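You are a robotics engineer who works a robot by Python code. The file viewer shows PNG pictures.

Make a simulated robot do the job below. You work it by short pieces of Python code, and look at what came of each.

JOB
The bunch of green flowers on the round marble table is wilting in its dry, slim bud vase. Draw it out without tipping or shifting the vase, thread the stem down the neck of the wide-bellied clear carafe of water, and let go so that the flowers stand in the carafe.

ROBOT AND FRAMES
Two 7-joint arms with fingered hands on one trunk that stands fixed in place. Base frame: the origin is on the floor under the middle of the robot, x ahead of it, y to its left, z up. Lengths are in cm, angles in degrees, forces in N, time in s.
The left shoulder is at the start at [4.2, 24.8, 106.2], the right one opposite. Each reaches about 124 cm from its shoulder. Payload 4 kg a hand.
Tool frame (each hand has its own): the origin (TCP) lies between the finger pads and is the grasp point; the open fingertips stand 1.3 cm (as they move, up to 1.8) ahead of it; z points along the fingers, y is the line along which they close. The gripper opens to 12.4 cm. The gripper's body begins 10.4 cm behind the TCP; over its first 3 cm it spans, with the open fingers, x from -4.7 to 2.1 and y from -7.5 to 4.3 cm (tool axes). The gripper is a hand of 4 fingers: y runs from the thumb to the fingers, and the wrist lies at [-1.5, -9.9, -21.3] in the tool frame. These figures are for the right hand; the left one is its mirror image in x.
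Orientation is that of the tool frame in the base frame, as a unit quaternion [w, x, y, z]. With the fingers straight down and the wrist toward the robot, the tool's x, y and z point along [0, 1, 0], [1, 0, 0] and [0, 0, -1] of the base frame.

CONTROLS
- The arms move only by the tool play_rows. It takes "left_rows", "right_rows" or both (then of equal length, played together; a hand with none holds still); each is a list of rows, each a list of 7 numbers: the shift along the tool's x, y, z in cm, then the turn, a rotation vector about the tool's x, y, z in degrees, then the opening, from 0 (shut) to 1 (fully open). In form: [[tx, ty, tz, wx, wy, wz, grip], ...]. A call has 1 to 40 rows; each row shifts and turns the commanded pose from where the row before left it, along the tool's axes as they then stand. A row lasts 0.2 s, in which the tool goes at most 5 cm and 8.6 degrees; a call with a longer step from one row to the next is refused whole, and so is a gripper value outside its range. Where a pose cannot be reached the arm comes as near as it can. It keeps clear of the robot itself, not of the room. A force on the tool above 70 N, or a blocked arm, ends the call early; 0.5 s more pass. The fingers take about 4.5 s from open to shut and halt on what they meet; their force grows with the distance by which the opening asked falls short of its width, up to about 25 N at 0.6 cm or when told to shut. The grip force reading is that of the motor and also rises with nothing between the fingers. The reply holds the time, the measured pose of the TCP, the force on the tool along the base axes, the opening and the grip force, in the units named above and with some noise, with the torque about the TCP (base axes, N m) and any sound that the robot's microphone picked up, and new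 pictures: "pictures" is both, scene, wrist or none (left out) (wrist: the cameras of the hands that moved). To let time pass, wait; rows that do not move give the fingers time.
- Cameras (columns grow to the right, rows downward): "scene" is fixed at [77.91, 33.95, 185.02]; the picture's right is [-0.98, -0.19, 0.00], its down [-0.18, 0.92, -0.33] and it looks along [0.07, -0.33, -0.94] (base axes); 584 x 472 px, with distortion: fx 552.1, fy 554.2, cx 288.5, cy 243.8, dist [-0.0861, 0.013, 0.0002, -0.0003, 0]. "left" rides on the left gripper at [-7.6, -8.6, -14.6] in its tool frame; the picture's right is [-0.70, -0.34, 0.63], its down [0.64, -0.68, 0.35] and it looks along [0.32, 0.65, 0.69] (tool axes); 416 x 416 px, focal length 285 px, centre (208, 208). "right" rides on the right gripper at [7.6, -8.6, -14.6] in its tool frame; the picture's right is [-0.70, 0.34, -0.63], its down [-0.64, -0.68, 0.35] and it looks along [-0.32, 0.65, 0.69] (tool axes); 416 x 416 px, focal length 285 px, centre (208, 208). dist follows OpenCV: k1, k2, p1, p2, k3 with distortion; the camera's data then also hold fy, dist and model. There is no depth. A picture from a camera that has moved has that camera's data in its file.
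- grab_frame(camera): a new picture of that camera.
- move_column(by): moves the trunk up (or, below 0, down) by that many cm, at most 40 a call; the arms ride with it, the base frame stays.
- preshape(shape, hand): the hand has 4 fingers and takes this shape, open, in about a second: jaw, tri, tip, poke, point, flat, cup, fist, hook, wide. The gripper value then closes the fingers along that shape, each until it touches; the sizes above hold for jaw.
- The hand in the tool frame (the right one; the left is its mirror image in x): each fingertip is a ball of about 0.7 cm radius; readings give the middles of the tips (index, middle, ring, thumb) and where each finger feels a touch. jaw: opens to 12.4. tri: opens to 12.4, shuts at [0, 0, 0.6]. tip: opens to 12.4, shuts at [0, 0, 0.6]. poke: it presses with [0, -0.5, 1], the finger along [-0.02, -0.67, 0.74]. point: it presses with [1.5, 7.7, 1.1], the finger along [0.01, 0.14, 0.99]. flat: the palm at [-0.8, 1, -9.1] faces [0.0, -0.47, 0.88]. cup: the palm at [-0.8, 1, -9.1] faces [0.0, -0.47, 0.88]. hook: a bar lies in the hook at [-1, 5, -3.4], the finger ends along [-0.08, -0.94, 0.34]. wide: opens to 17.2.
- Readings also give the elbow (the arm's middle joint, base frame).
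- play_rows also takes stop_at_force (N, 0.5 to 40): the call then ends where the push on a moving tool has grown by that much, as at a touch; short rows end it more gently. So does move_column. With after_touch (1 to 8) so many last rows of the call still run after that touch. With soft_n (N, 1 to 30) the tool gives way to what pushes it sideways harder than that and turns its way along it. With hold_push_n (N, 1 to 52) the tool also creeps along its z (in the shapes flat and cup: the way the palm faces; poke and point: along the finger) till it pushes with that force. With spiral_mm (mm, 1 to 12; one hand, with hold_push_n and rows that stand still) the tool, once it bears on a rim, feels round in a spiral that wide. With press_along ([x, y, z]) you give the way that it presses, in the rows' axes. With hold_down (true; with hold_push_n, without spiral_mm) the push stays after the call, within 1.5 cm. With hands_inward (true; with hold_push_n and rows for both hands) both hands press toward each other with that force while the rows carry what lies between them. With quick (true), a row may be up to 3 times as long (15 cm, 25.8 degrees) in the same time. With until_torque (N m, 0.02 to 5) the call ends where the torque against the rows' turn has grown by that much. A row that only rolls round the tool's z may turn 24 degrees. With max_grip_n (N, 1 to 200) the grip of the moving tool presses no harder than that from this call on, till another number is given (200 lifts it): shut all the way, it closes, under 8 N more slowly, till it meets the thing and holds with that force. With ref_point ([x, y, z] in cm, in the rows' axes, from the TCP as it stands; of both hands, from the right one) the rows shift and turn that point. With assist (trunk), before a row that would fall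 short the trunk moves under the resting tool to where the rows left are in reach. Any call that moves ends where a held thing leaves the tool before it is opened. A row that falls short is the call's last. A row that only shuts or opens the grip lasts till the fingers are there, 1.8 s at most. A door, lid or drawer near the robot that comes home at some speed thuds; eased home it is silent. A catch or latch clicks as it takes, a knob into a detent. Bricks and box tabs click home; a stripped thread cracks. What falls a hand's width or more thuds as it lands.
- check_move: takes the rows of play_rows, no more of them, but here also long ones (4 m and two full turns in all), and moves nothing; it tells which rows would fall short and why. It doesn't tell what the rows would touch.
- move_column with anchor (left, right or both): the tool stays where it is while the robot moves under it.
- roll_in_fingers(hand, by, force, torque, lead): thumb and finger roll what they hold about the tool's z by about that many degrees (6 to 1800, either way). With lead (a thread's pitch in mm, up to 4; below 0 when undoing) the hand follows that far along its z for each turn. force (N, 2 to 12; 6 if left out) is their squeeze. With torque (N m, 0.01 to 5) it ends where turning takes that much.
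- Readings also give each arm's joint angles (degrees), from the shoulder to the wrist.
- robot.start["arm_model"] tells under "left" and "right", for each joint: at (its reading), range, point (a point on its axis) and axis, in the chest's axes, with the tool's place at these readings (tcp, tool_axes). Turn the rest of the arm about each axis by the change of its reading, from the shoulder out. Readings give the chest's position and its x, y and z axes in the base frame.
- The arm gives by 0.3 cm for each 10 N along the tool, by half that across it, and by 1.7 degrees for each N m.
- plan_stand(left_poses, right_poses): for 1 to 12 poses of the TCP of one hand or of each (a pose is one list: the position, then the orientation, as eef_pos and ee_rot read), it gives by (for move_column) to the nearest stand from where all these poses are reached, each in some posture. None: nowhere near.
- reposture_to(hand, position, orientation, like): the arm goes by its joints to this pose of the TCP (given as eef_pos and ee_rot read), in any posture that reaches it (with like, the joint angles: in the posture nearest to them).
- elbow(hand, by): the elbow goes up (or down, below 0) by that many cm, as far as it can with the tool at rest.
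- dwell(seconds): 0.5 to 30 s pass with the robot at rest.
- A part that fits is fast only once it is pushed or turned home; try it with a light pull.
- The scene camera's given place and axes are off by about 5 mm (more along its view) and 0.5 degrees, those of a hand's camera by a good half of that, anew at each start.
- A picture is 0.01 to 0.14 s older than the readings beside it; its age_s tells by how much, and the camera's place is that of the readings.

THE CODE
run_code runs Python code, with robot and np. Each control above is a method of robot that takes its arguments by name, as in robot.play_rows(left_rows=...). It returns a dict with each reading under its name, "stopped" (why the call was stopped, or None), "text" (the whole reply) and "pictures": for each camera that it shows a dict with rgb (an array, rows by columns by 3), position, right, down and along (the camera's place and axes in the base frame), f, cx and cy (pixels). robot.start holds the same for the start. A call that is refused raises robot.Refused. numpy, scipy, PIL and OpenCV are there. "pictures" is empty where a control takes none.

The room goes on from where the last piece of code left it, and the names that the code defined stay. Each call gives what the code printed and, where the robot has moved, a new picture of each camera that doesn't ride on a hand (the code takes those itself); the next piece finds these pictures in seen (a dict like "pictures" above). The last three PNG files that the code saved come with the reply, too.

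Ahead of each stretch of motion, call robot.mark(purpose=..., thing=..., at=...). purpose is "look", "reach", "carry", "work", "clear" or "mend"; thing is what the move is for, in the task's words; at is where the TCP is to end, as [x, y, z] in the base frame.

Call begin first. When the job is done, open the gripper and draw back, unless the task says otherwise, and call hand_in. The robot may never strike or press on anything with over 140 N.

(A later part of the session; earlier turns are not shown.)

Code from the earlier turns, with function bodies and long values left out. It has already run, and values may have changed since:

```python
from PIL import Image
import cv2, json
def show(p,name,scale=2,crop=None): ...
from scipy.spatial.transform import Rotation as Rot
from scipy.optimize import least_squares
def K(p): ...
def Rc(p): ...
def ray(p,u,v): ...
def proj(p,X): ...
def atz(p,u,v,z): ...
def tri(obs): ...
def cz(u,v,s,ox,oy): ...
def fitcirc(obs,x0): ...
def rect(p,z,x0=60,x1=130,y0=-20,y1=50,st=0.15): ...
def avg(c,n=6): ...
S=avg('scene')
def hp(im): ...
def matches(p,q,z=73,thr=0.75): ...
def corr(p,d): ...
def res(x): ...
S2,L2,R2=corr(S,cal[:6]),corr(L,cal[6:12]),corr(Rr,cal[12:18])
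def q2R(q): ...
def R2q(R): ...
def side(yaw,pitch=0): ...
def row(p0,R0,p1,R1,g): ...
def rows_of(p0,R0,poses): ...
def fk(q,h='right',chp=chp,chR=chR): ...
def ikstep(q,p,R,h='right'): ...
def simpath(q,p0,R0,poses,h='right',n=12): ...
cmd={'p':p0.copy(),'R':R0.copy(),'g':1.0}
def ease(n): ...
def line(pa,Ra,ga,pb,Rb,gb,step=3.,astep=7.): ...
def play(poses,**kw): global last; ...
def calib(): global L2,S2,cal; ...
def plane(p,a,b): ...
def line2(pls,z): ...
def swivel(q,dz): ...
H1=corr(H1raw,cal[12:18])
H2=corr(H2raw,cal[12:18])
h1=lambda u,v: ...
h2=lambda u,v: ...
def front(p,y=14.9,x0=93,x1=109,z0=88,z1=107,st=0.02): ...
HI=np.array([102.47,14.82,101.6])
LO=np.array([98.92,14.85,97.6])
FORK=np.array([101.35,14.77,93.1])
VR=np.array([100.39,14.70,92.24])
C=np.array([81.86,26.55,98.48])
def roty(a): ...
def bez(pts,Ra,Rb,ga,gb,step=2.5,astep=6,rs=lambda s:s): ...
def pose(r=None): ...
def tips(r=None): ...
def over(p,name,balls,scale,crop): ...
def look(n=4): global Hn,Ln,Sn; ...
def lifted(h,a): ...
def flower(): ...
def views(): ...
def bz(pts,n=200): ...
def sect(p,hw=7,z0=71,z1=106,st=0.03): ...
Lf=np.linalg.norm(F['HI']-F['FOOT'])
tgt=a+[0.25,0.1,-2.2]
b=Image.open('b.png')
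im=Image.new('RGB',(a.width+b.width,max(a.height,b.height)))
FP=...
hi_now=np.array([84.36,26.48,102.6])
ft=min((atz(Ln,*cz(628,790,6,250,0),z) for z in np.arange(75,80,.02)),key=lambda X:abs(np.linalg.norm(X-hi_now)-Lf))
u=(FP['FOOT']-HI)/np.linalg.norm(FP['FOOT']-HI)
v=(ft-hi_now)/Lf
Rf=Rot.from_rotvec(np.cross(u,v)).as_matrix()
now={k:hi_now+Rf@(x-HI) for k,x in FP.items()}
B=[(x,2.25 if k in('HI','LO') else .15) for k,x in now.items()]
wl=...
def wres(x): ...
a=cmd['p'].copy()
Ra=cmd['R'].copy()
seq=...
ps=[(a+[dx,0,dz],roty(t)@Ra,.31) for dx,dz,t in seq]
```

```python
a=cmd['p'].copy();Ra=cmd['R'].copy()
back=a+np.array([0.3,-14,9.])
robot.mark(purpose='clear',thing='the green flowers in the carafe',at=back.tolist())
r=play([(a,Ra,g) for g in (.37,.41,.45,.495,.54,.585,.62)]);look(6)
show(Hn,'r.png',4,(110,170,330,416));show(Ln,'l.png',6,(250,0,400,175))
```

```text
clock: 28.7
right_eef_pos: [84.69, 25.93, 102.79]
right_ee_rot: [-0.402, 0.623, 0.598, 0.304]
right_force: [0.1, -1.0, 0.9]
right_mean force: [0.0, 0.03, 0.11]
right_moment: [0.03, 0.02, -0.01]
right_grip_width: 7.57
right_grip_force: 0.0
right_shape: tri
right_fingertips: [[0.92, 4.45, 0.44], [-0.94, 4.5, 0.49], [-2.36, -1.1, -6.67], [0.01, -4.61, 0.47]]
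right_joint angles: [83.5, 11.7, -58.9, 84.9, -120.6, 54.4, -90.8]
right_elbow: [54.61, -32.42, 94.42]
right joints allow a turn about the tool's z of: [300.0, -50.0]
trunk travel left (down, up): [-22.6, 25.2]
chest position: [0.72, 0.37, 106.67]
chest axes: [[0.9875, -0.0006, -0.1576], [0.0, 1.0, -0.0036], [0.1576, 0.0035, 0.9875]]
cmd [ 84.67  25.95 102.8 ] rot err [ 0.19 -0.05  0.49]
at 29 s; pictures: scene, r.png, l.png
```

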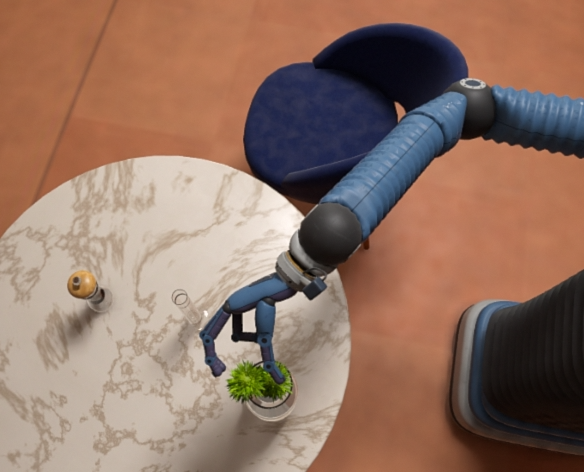

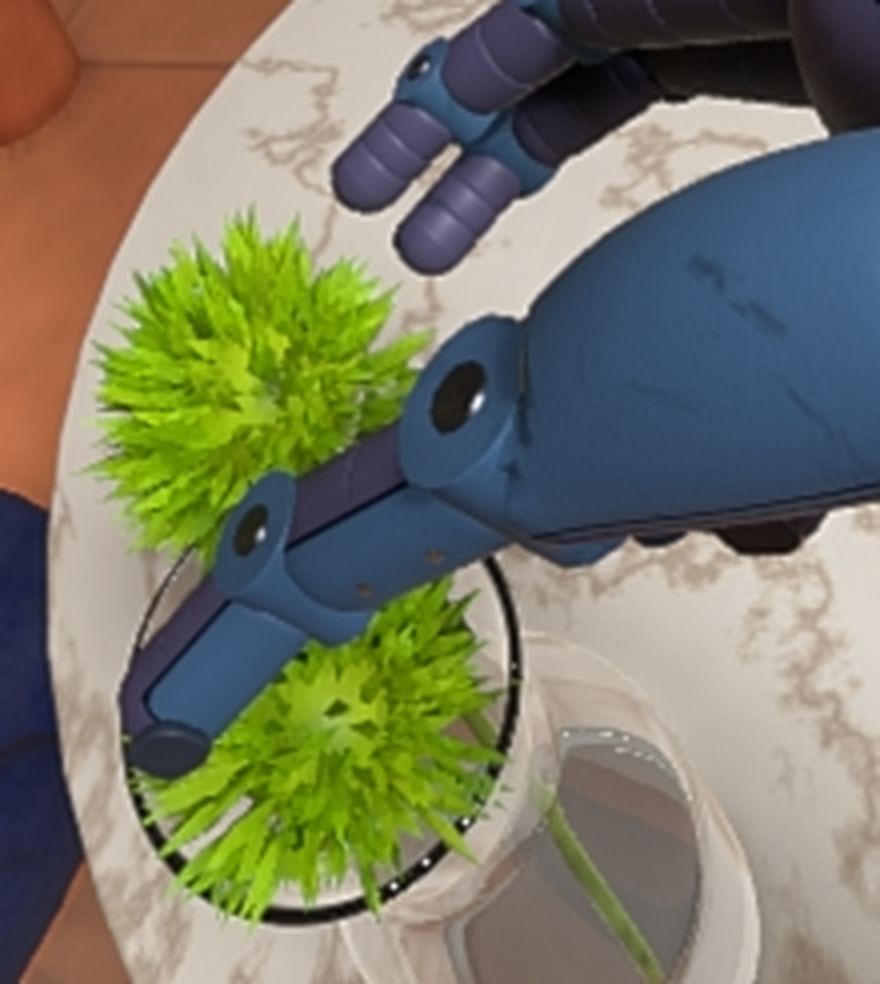

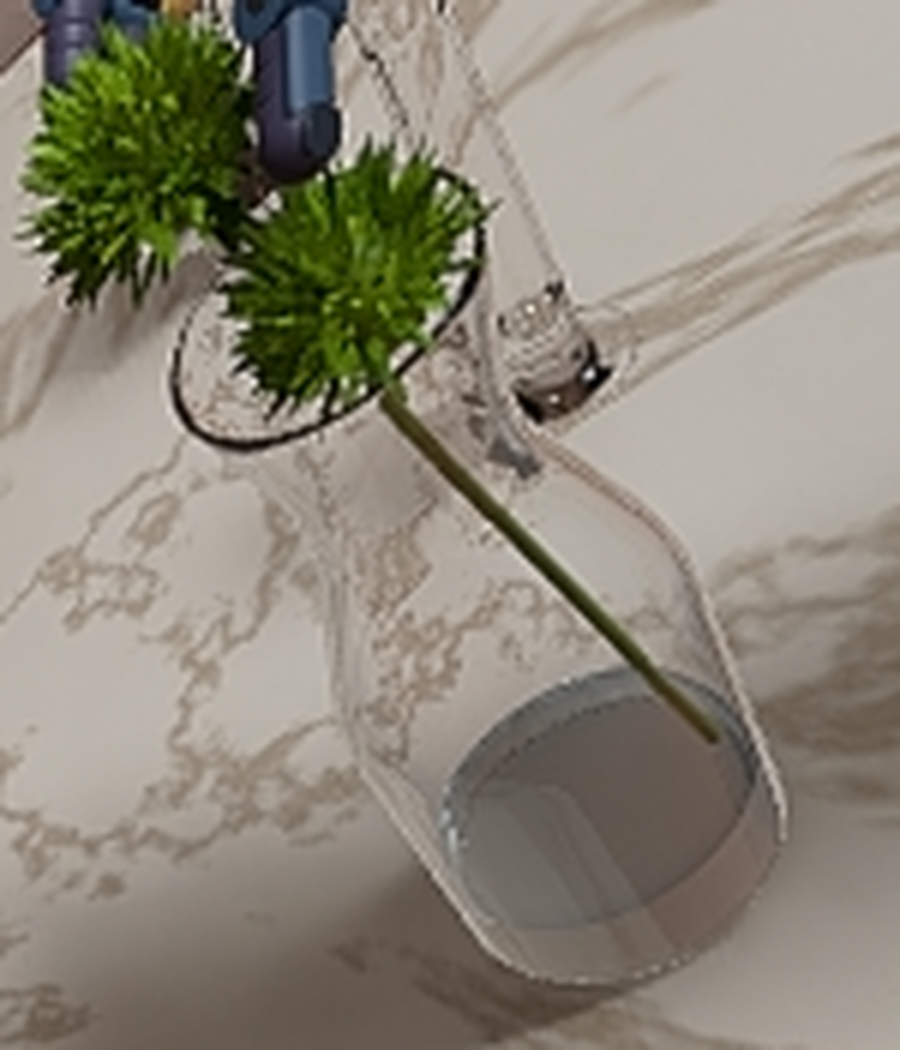

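```python
hi_now,e=tri([(Hn,*cz(255,385,4,110,170)),(Ln,*cz(140,160,6,250,0))]);print('hi',hi_now-[C[0],C[1],0],e)
lo_now,e=tri([(Hn,*cz(318,745,4,110,170)),(Ln,*cz(350,275,6,250,0))]);print('lo',lo_now-[C[0],C[1],0],e)
ft=min((atz(Ln,*cz(715,740,6,250,0),z) for z in np.arange(75,80,.02)),key=lambda X:abs(np.linalg.norm(X-hi_now)-Lf));print('foot',ft-[C[0],C[1],0])
A=np.array([HI,LO,FP['FOOT']]);Bq=np.array([hi_now,lo_now,ft]);rot,rs_=Rot.align_vectors(Bq-Bq.mean(0),A-A.mean(0));print(rs_,np.degrees(rot.as_rotvec()))
now={k:Bq.mean(0)+rot.apply(x-A.mean(0)) for k,x in FP.items()}
for k,x in now.items():print(k,x-[C[0],C[1],0],round(np.hypot(*(x-C)[:2]),2))
look(10)
show(Ln,'l.png',14,(315,95,390,172));show(Sn,'s.png',11,(215,345,305,430));show(H1,'h.png',12,(0,345,85,416))
```

```text
hi [  3.41   0.68 102.27] [0.16, 0.16]
lo [-0.96 -0.84 98.94] [0.3, 0.3]
foot [-1.98 -3.35 77.68]
0.4392126856442035 [-6.32  6.53 15.52]
HI [  3.15   0.62 102.33] 3.21
LO [-0.65 -0.77 98.83] 1.01
FORK [ 1.26 -0.77 94.09] 1.48
FOOT [-2.03 -3.36 77.72] 3.92
L1t [ 4.4  -0.73 97.26] 4.46
L1b [ 2.57 -0.08 99.23] 2.57
L2t [ 2.2  -0.76 94.07] 2.33
at 29 s; pictures: l.png, s.png, h.png
```

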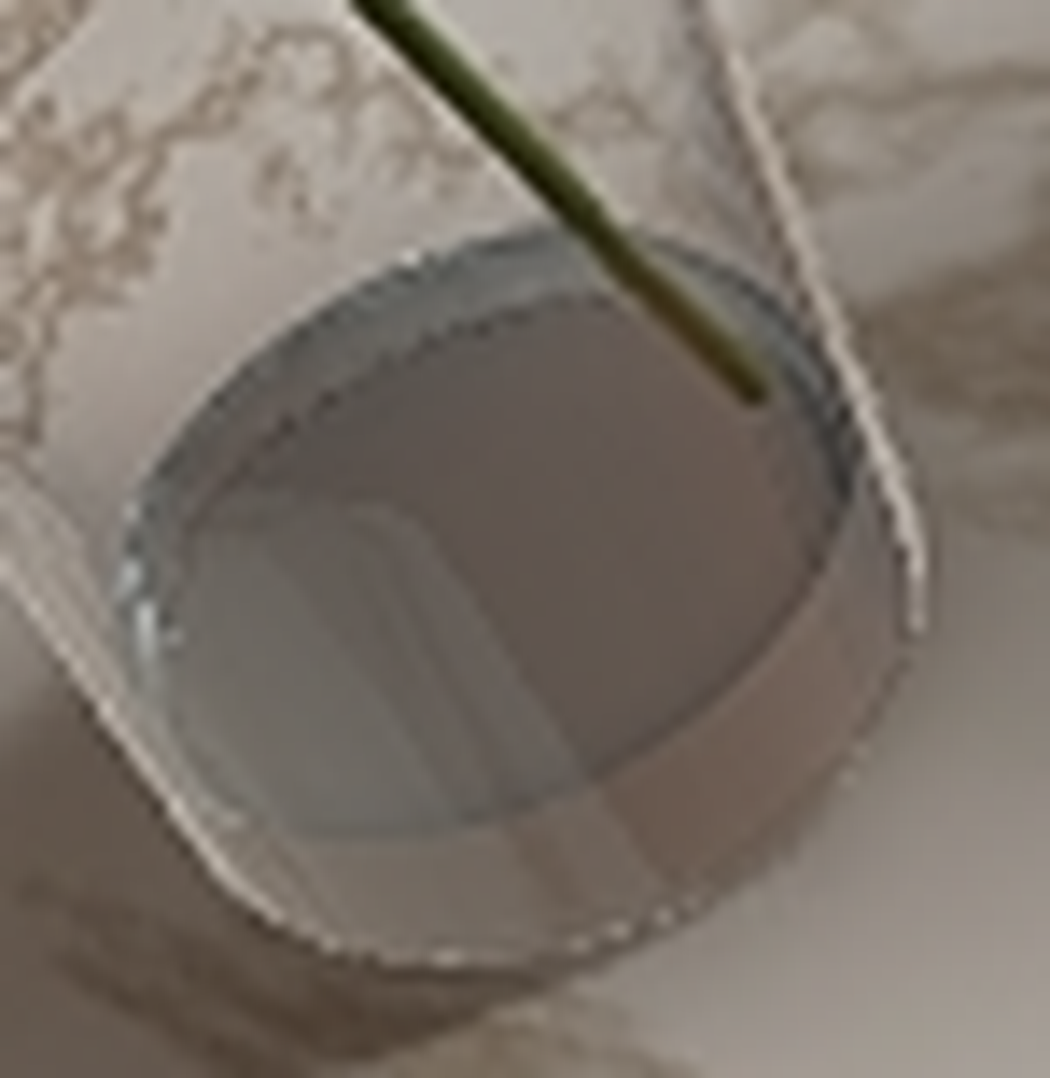

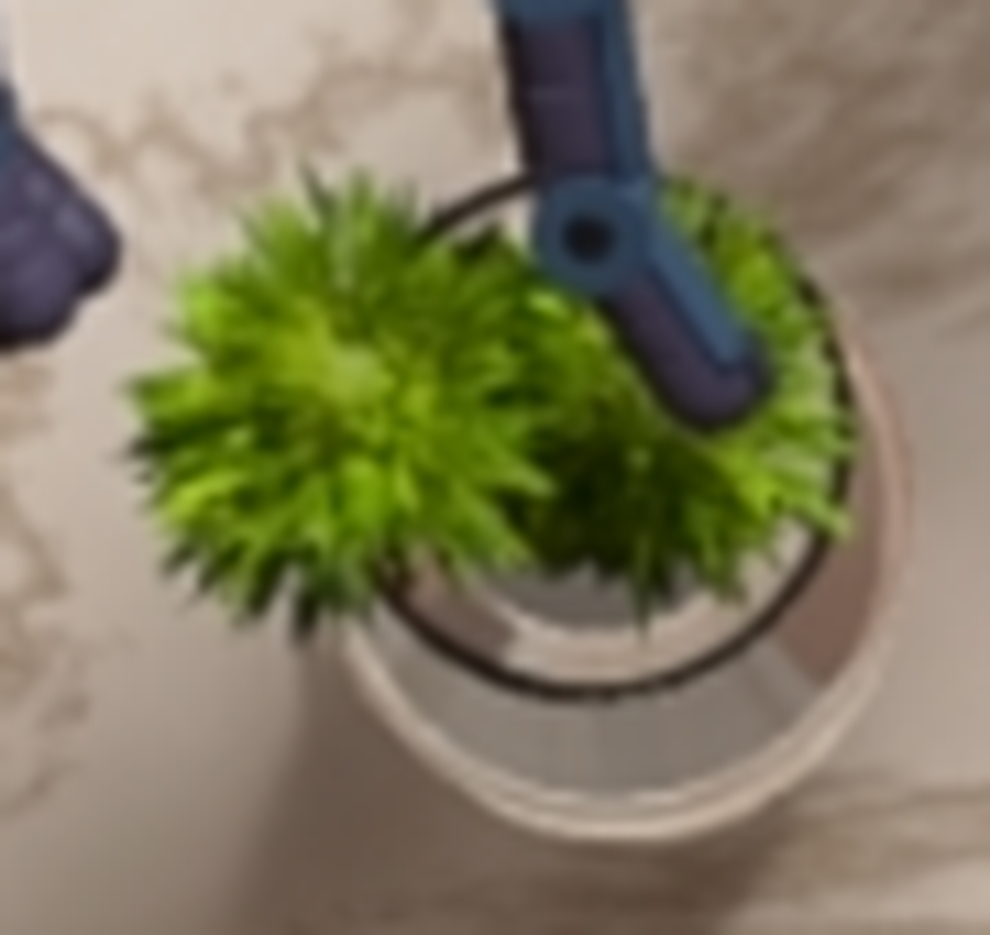

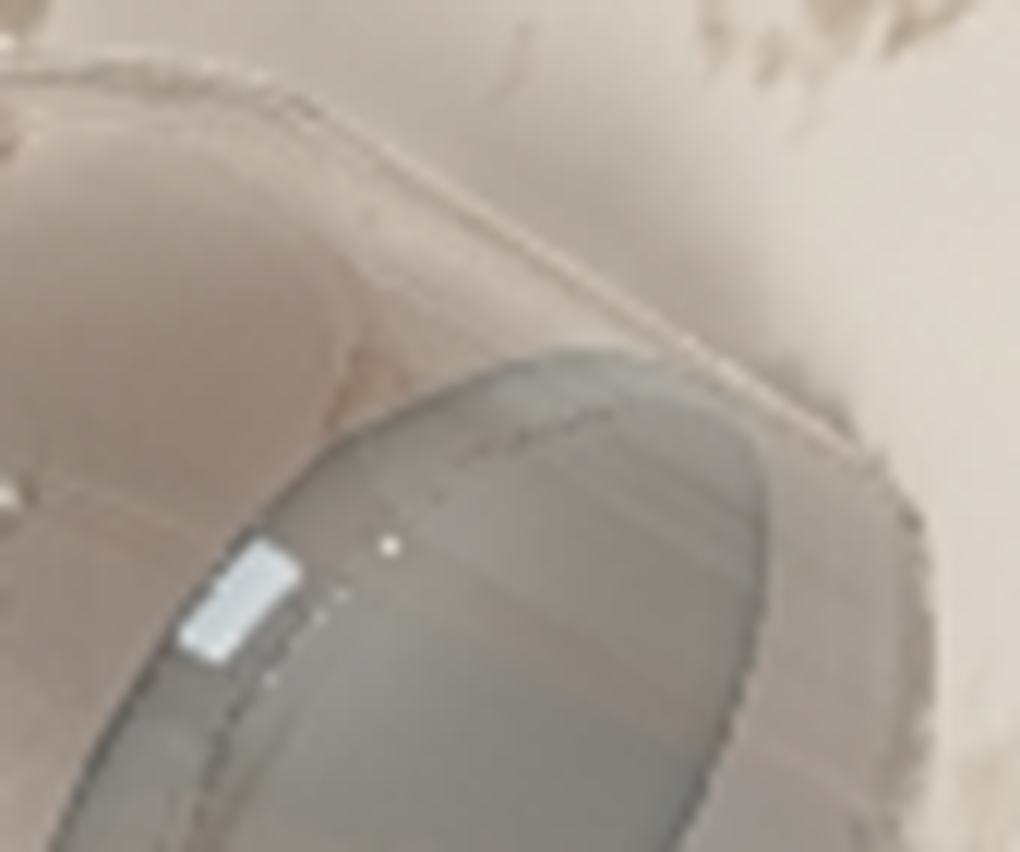

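```python
ps=line(cmd['p'],cmd['R'],.62,back,cmd['R'],1,step=2.5)
t=robot.check_move(right_rows=rows_of(cmd['p'],cmd['R'],ps))['text'];print(t)
Lb=Ln
if t.startswith('every'):
    robot.mark(purpose='clear',thing='the green flowers in the carafe',at=back.tolist())
    r=play(ps);look(8)
    show(Hn,'r.png',5,(40,230,260,416));show(Ln,'l.png',6,(250,0,400,175))
    over(Sn,'s.png',[(VR,-1.33),(C,-3.6)],5,(105,225,325,435))
```

```text
every row is in reach
right fingertips at the last pose, as now bent (base frame): [[89.5, 13.0, 111.7], [89.3, 12.1, 110.2], [84.3, 4.9, 113.1], [80.4, 12.2, 112.2]]
clock: 31.0
right_eef_pos: [85.07, 11.74, 111.75]
right_ee_rot: [-0.402, 0.623, 0.598, 0.303]
right_force: [0.3, -0.7, -0.3]
right_moment: [0.01, -0.01, -0.01]
right_grip_width: 11.58
right_grip_force: 0.0
right_shape: tri
right_fingertips: [[0.88, 6.82, 0.48], [-0.86, 6.76, 0.46], [-2.36, -1.1, -6.67], [-0.02, -6.84, 0.1]]
right_joint angles: [87.2, 22.6, -53.3, 89.6, -108.6, 59.9, -96.8]
right_elbow: [52.76, -42.08, 98.49]
right joints allow a turn about the tool's z of: [360.0, -50.0]
trunk travel left (down, up): [-22.6, 25.2]
chest position: [0.83, 0.3, 106.63]
chest axes: [[0.9875, -0.0004, -0.1575], [-0.0001, 1.0, -0.0027], [0.1575, 0.0027, 0.9875]]
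cmd [ 84.97  11.95 111.8 ] rot err [ 0.26 -0.13  0.53]
at 43 s; pictures: scene, r.png, l.png, s.png
```

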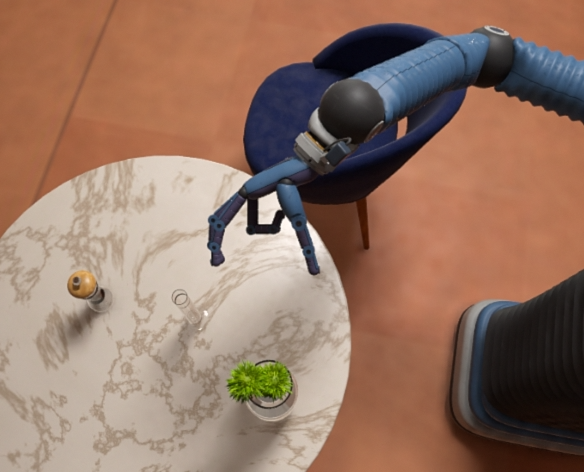

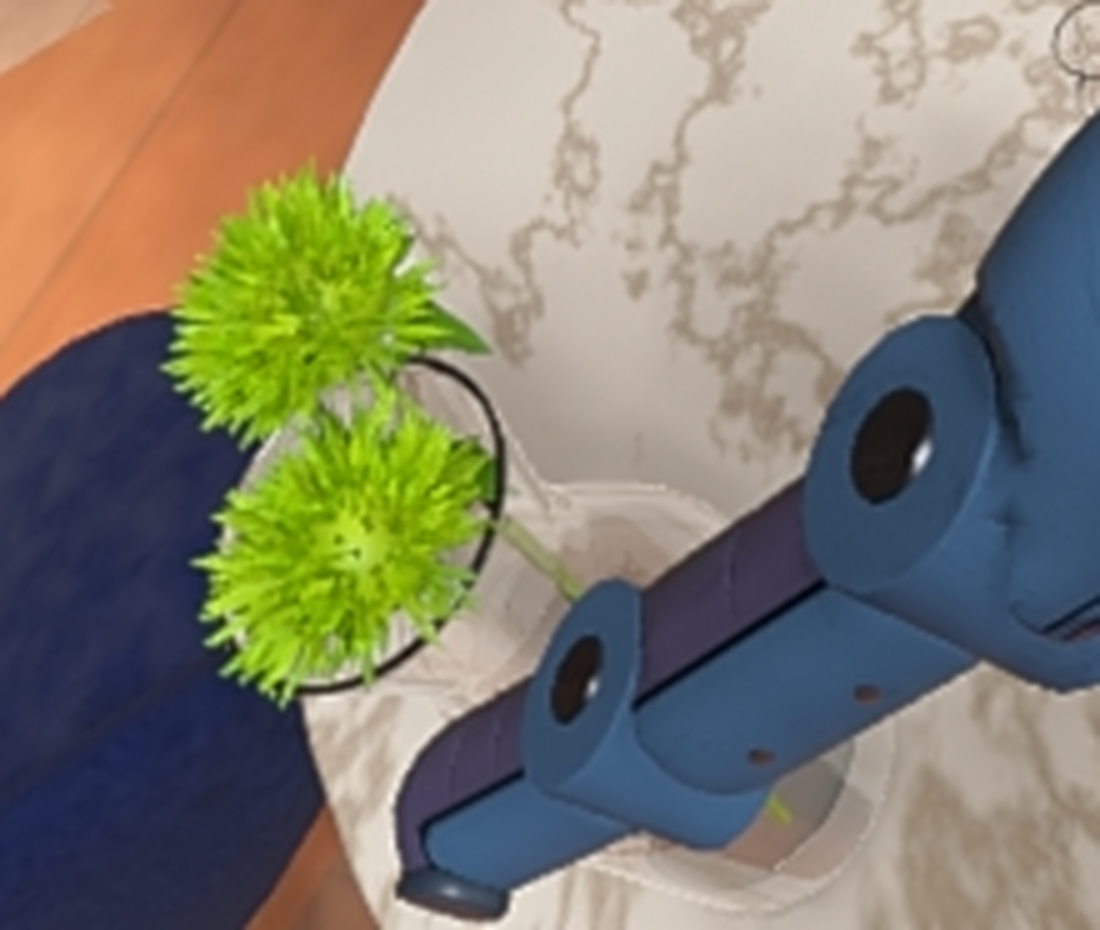

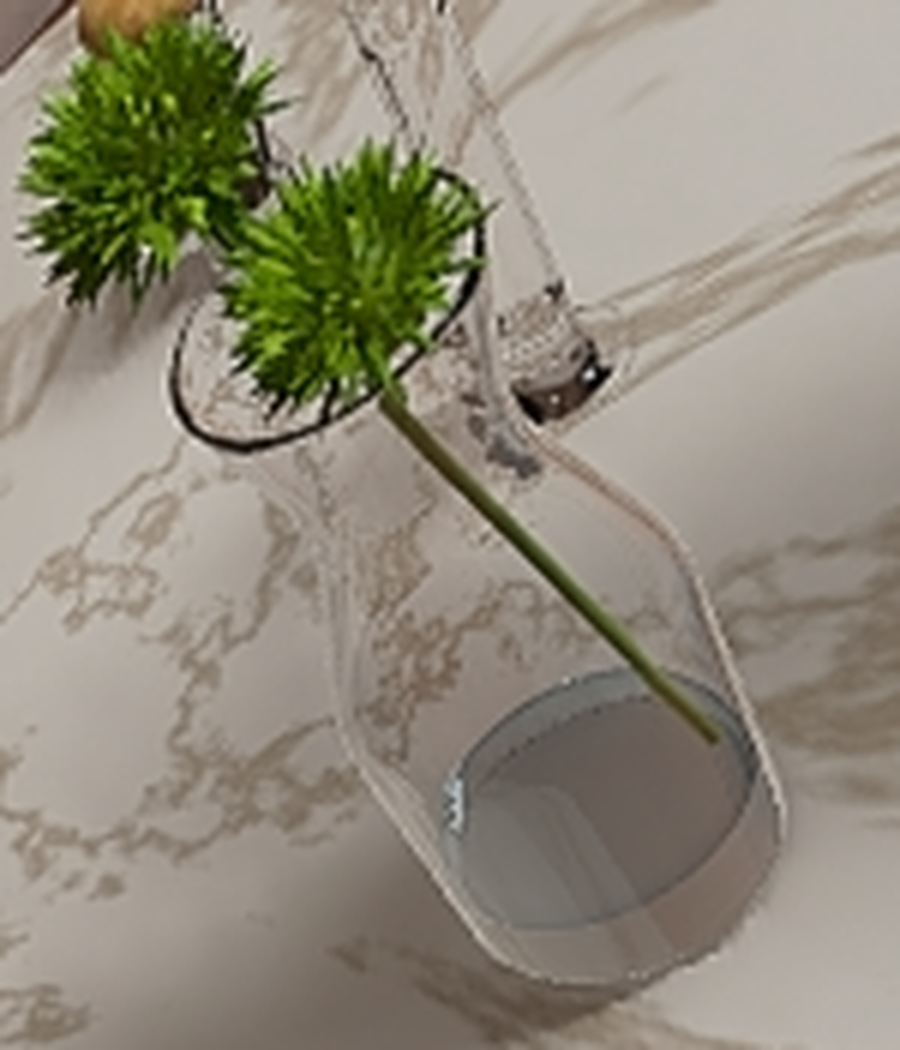

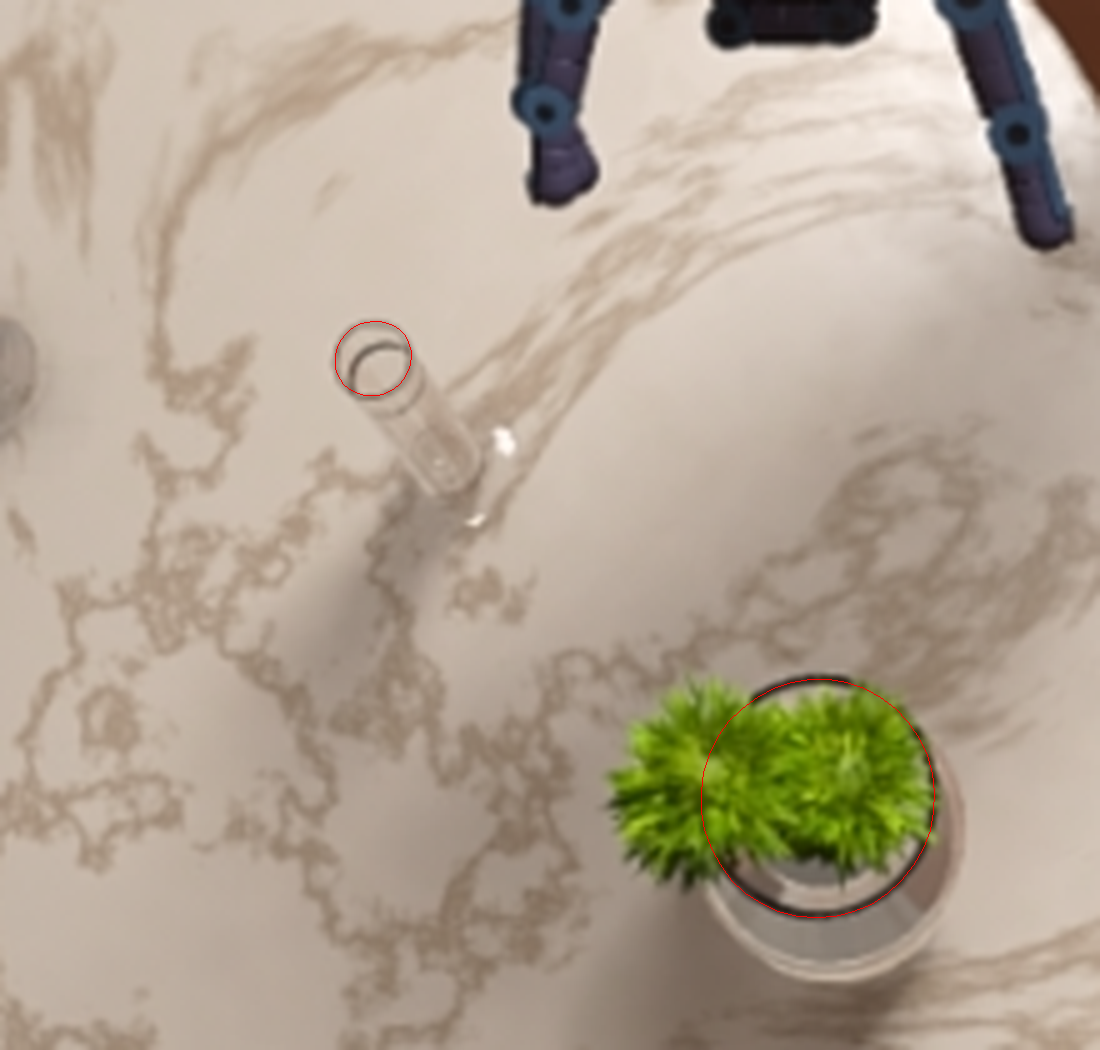

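```python
X,e=tri([(Hn,*cz(786,818,5,40,230)),(Ln,*cz(715,740,6,250,0))]);print('foot',X-[C[0],C[1],0],e)
wr=[cz(u,v,5,40,230) for u,v in[(853,750),(843,790),(815,832),(780,861)]]
w1=[cz(u,v,12,0,345) for u,v in[(60,830),(200,600),(340,445),(480,372),(620,352),(745,430),(768,550),(735,720),(680,840)]]
print('water',fitcirc([(L2,wl),(Hn,wr),(H1,w1)],[82,26,77,4.5]))
La,Sa=Ln,Sn;look(8)
def gc(p,box):
    im=np.asarray(p['rgb'])[box[1]:box[3],box[0]:box[2]];m=(im[...,1]-im[...,2]>25)&(im[...,1]>im[...,0]);y,x=np.nonzero(m);return np.array([x.mean(),y.mean(),m.sum()])
print(gc(La,(250,0,400,175)),gc(Ln,(250,0,400,175)),gc(Sa,(215,345,305,430)),gc(Sn,(215,345,305,430)))
Image.fromarray(np.hstack([S['rgb'],Sn['rgb'],np.clip(np.abs(S['rgb']-Sn['rgb'])*3,0,255)]).astype(np.uint8)).save('d.png')
```

```text
foot [-1.98 -3.44 77.58] [0.07, 0.07]
water (array([81.75, 26.44, 77.13,  4.67]), np.float64(0.10280053048219323))
[  42.73   36.99 2739.  ] [  42.77   36.98 2723.  ] [  43.97   35.6  2056.  ] [  43.94   35.59 2057.  ]
at 56 s; pictures: d.png
```

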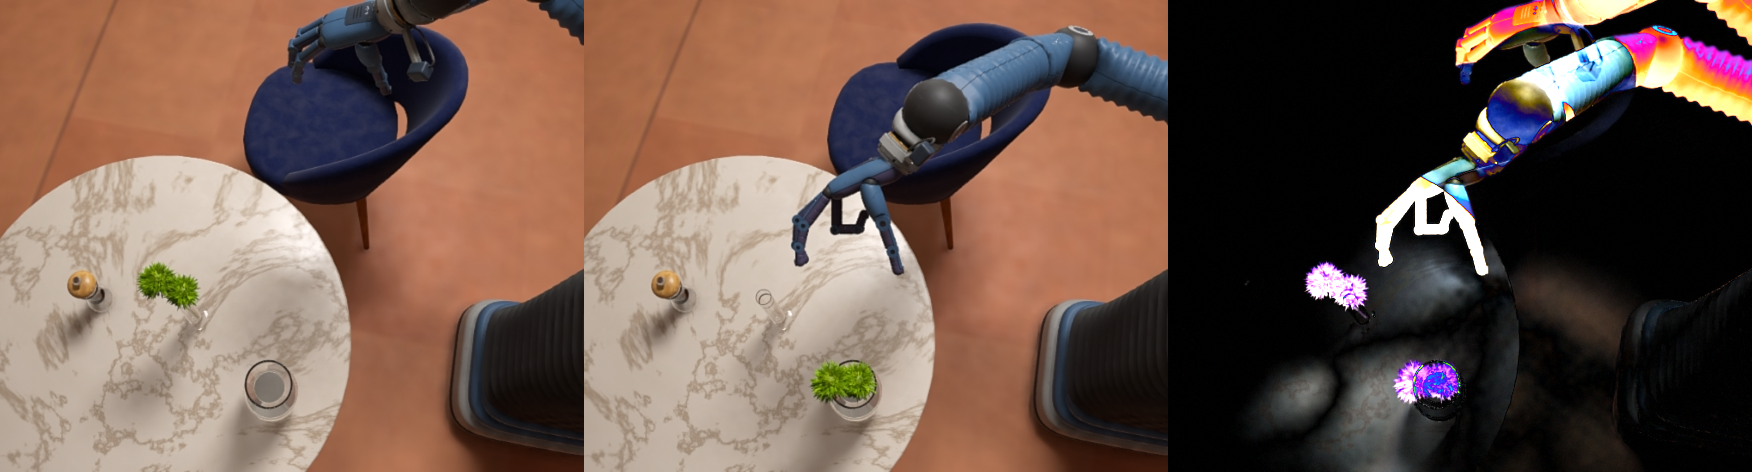

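```python
def shift(a,b,box):
    f=lambda p:cv2.cvtColor(np.asarray(p['rgb']).astype(np.float32),cv2.COLOR_RGB2GRAY)[box[1]:box[3],box[0]:box[2]]
    w=np.eye(2,3,dtype=np.float32);cv2.findTransformECC(f(a),f(b),w,cv2.MOTION_TRANSLATION);return w[:,2]
Ha=Hn;La=Ln;look(3)
print('foot since release',shift(Lb,Ln,(335,85,372,126)),'table',shift(Lb,Ln,(230,90,290,160)))
print('heads',shift(La,Ln,(252,2,330,70)),'table',shift(La,Ln,(230,90,290,160)))
print('hand cam: heads',shift(Ha,Hn,(70,260,140,370)),'table',shift(Ha,Hn,(150,240,220,290)),'fingers',shift(Ha,Hn,(200,150,270,230)))
print(robot.grab_frame(camera='scene')['text'])
```

```text
foot since release [-0.29  0.11] table [-0.07 -0.17]
heads [-0.02  0.02] table [-0.    0.01]
hand cam: heads [0.01 0.  ] table [0.01 0.01] fingers [0. 0.]
taken
at 63 s; pictures: none, as the robot has not moved
```

Request:
hand_in()

```text
Handed in.
```

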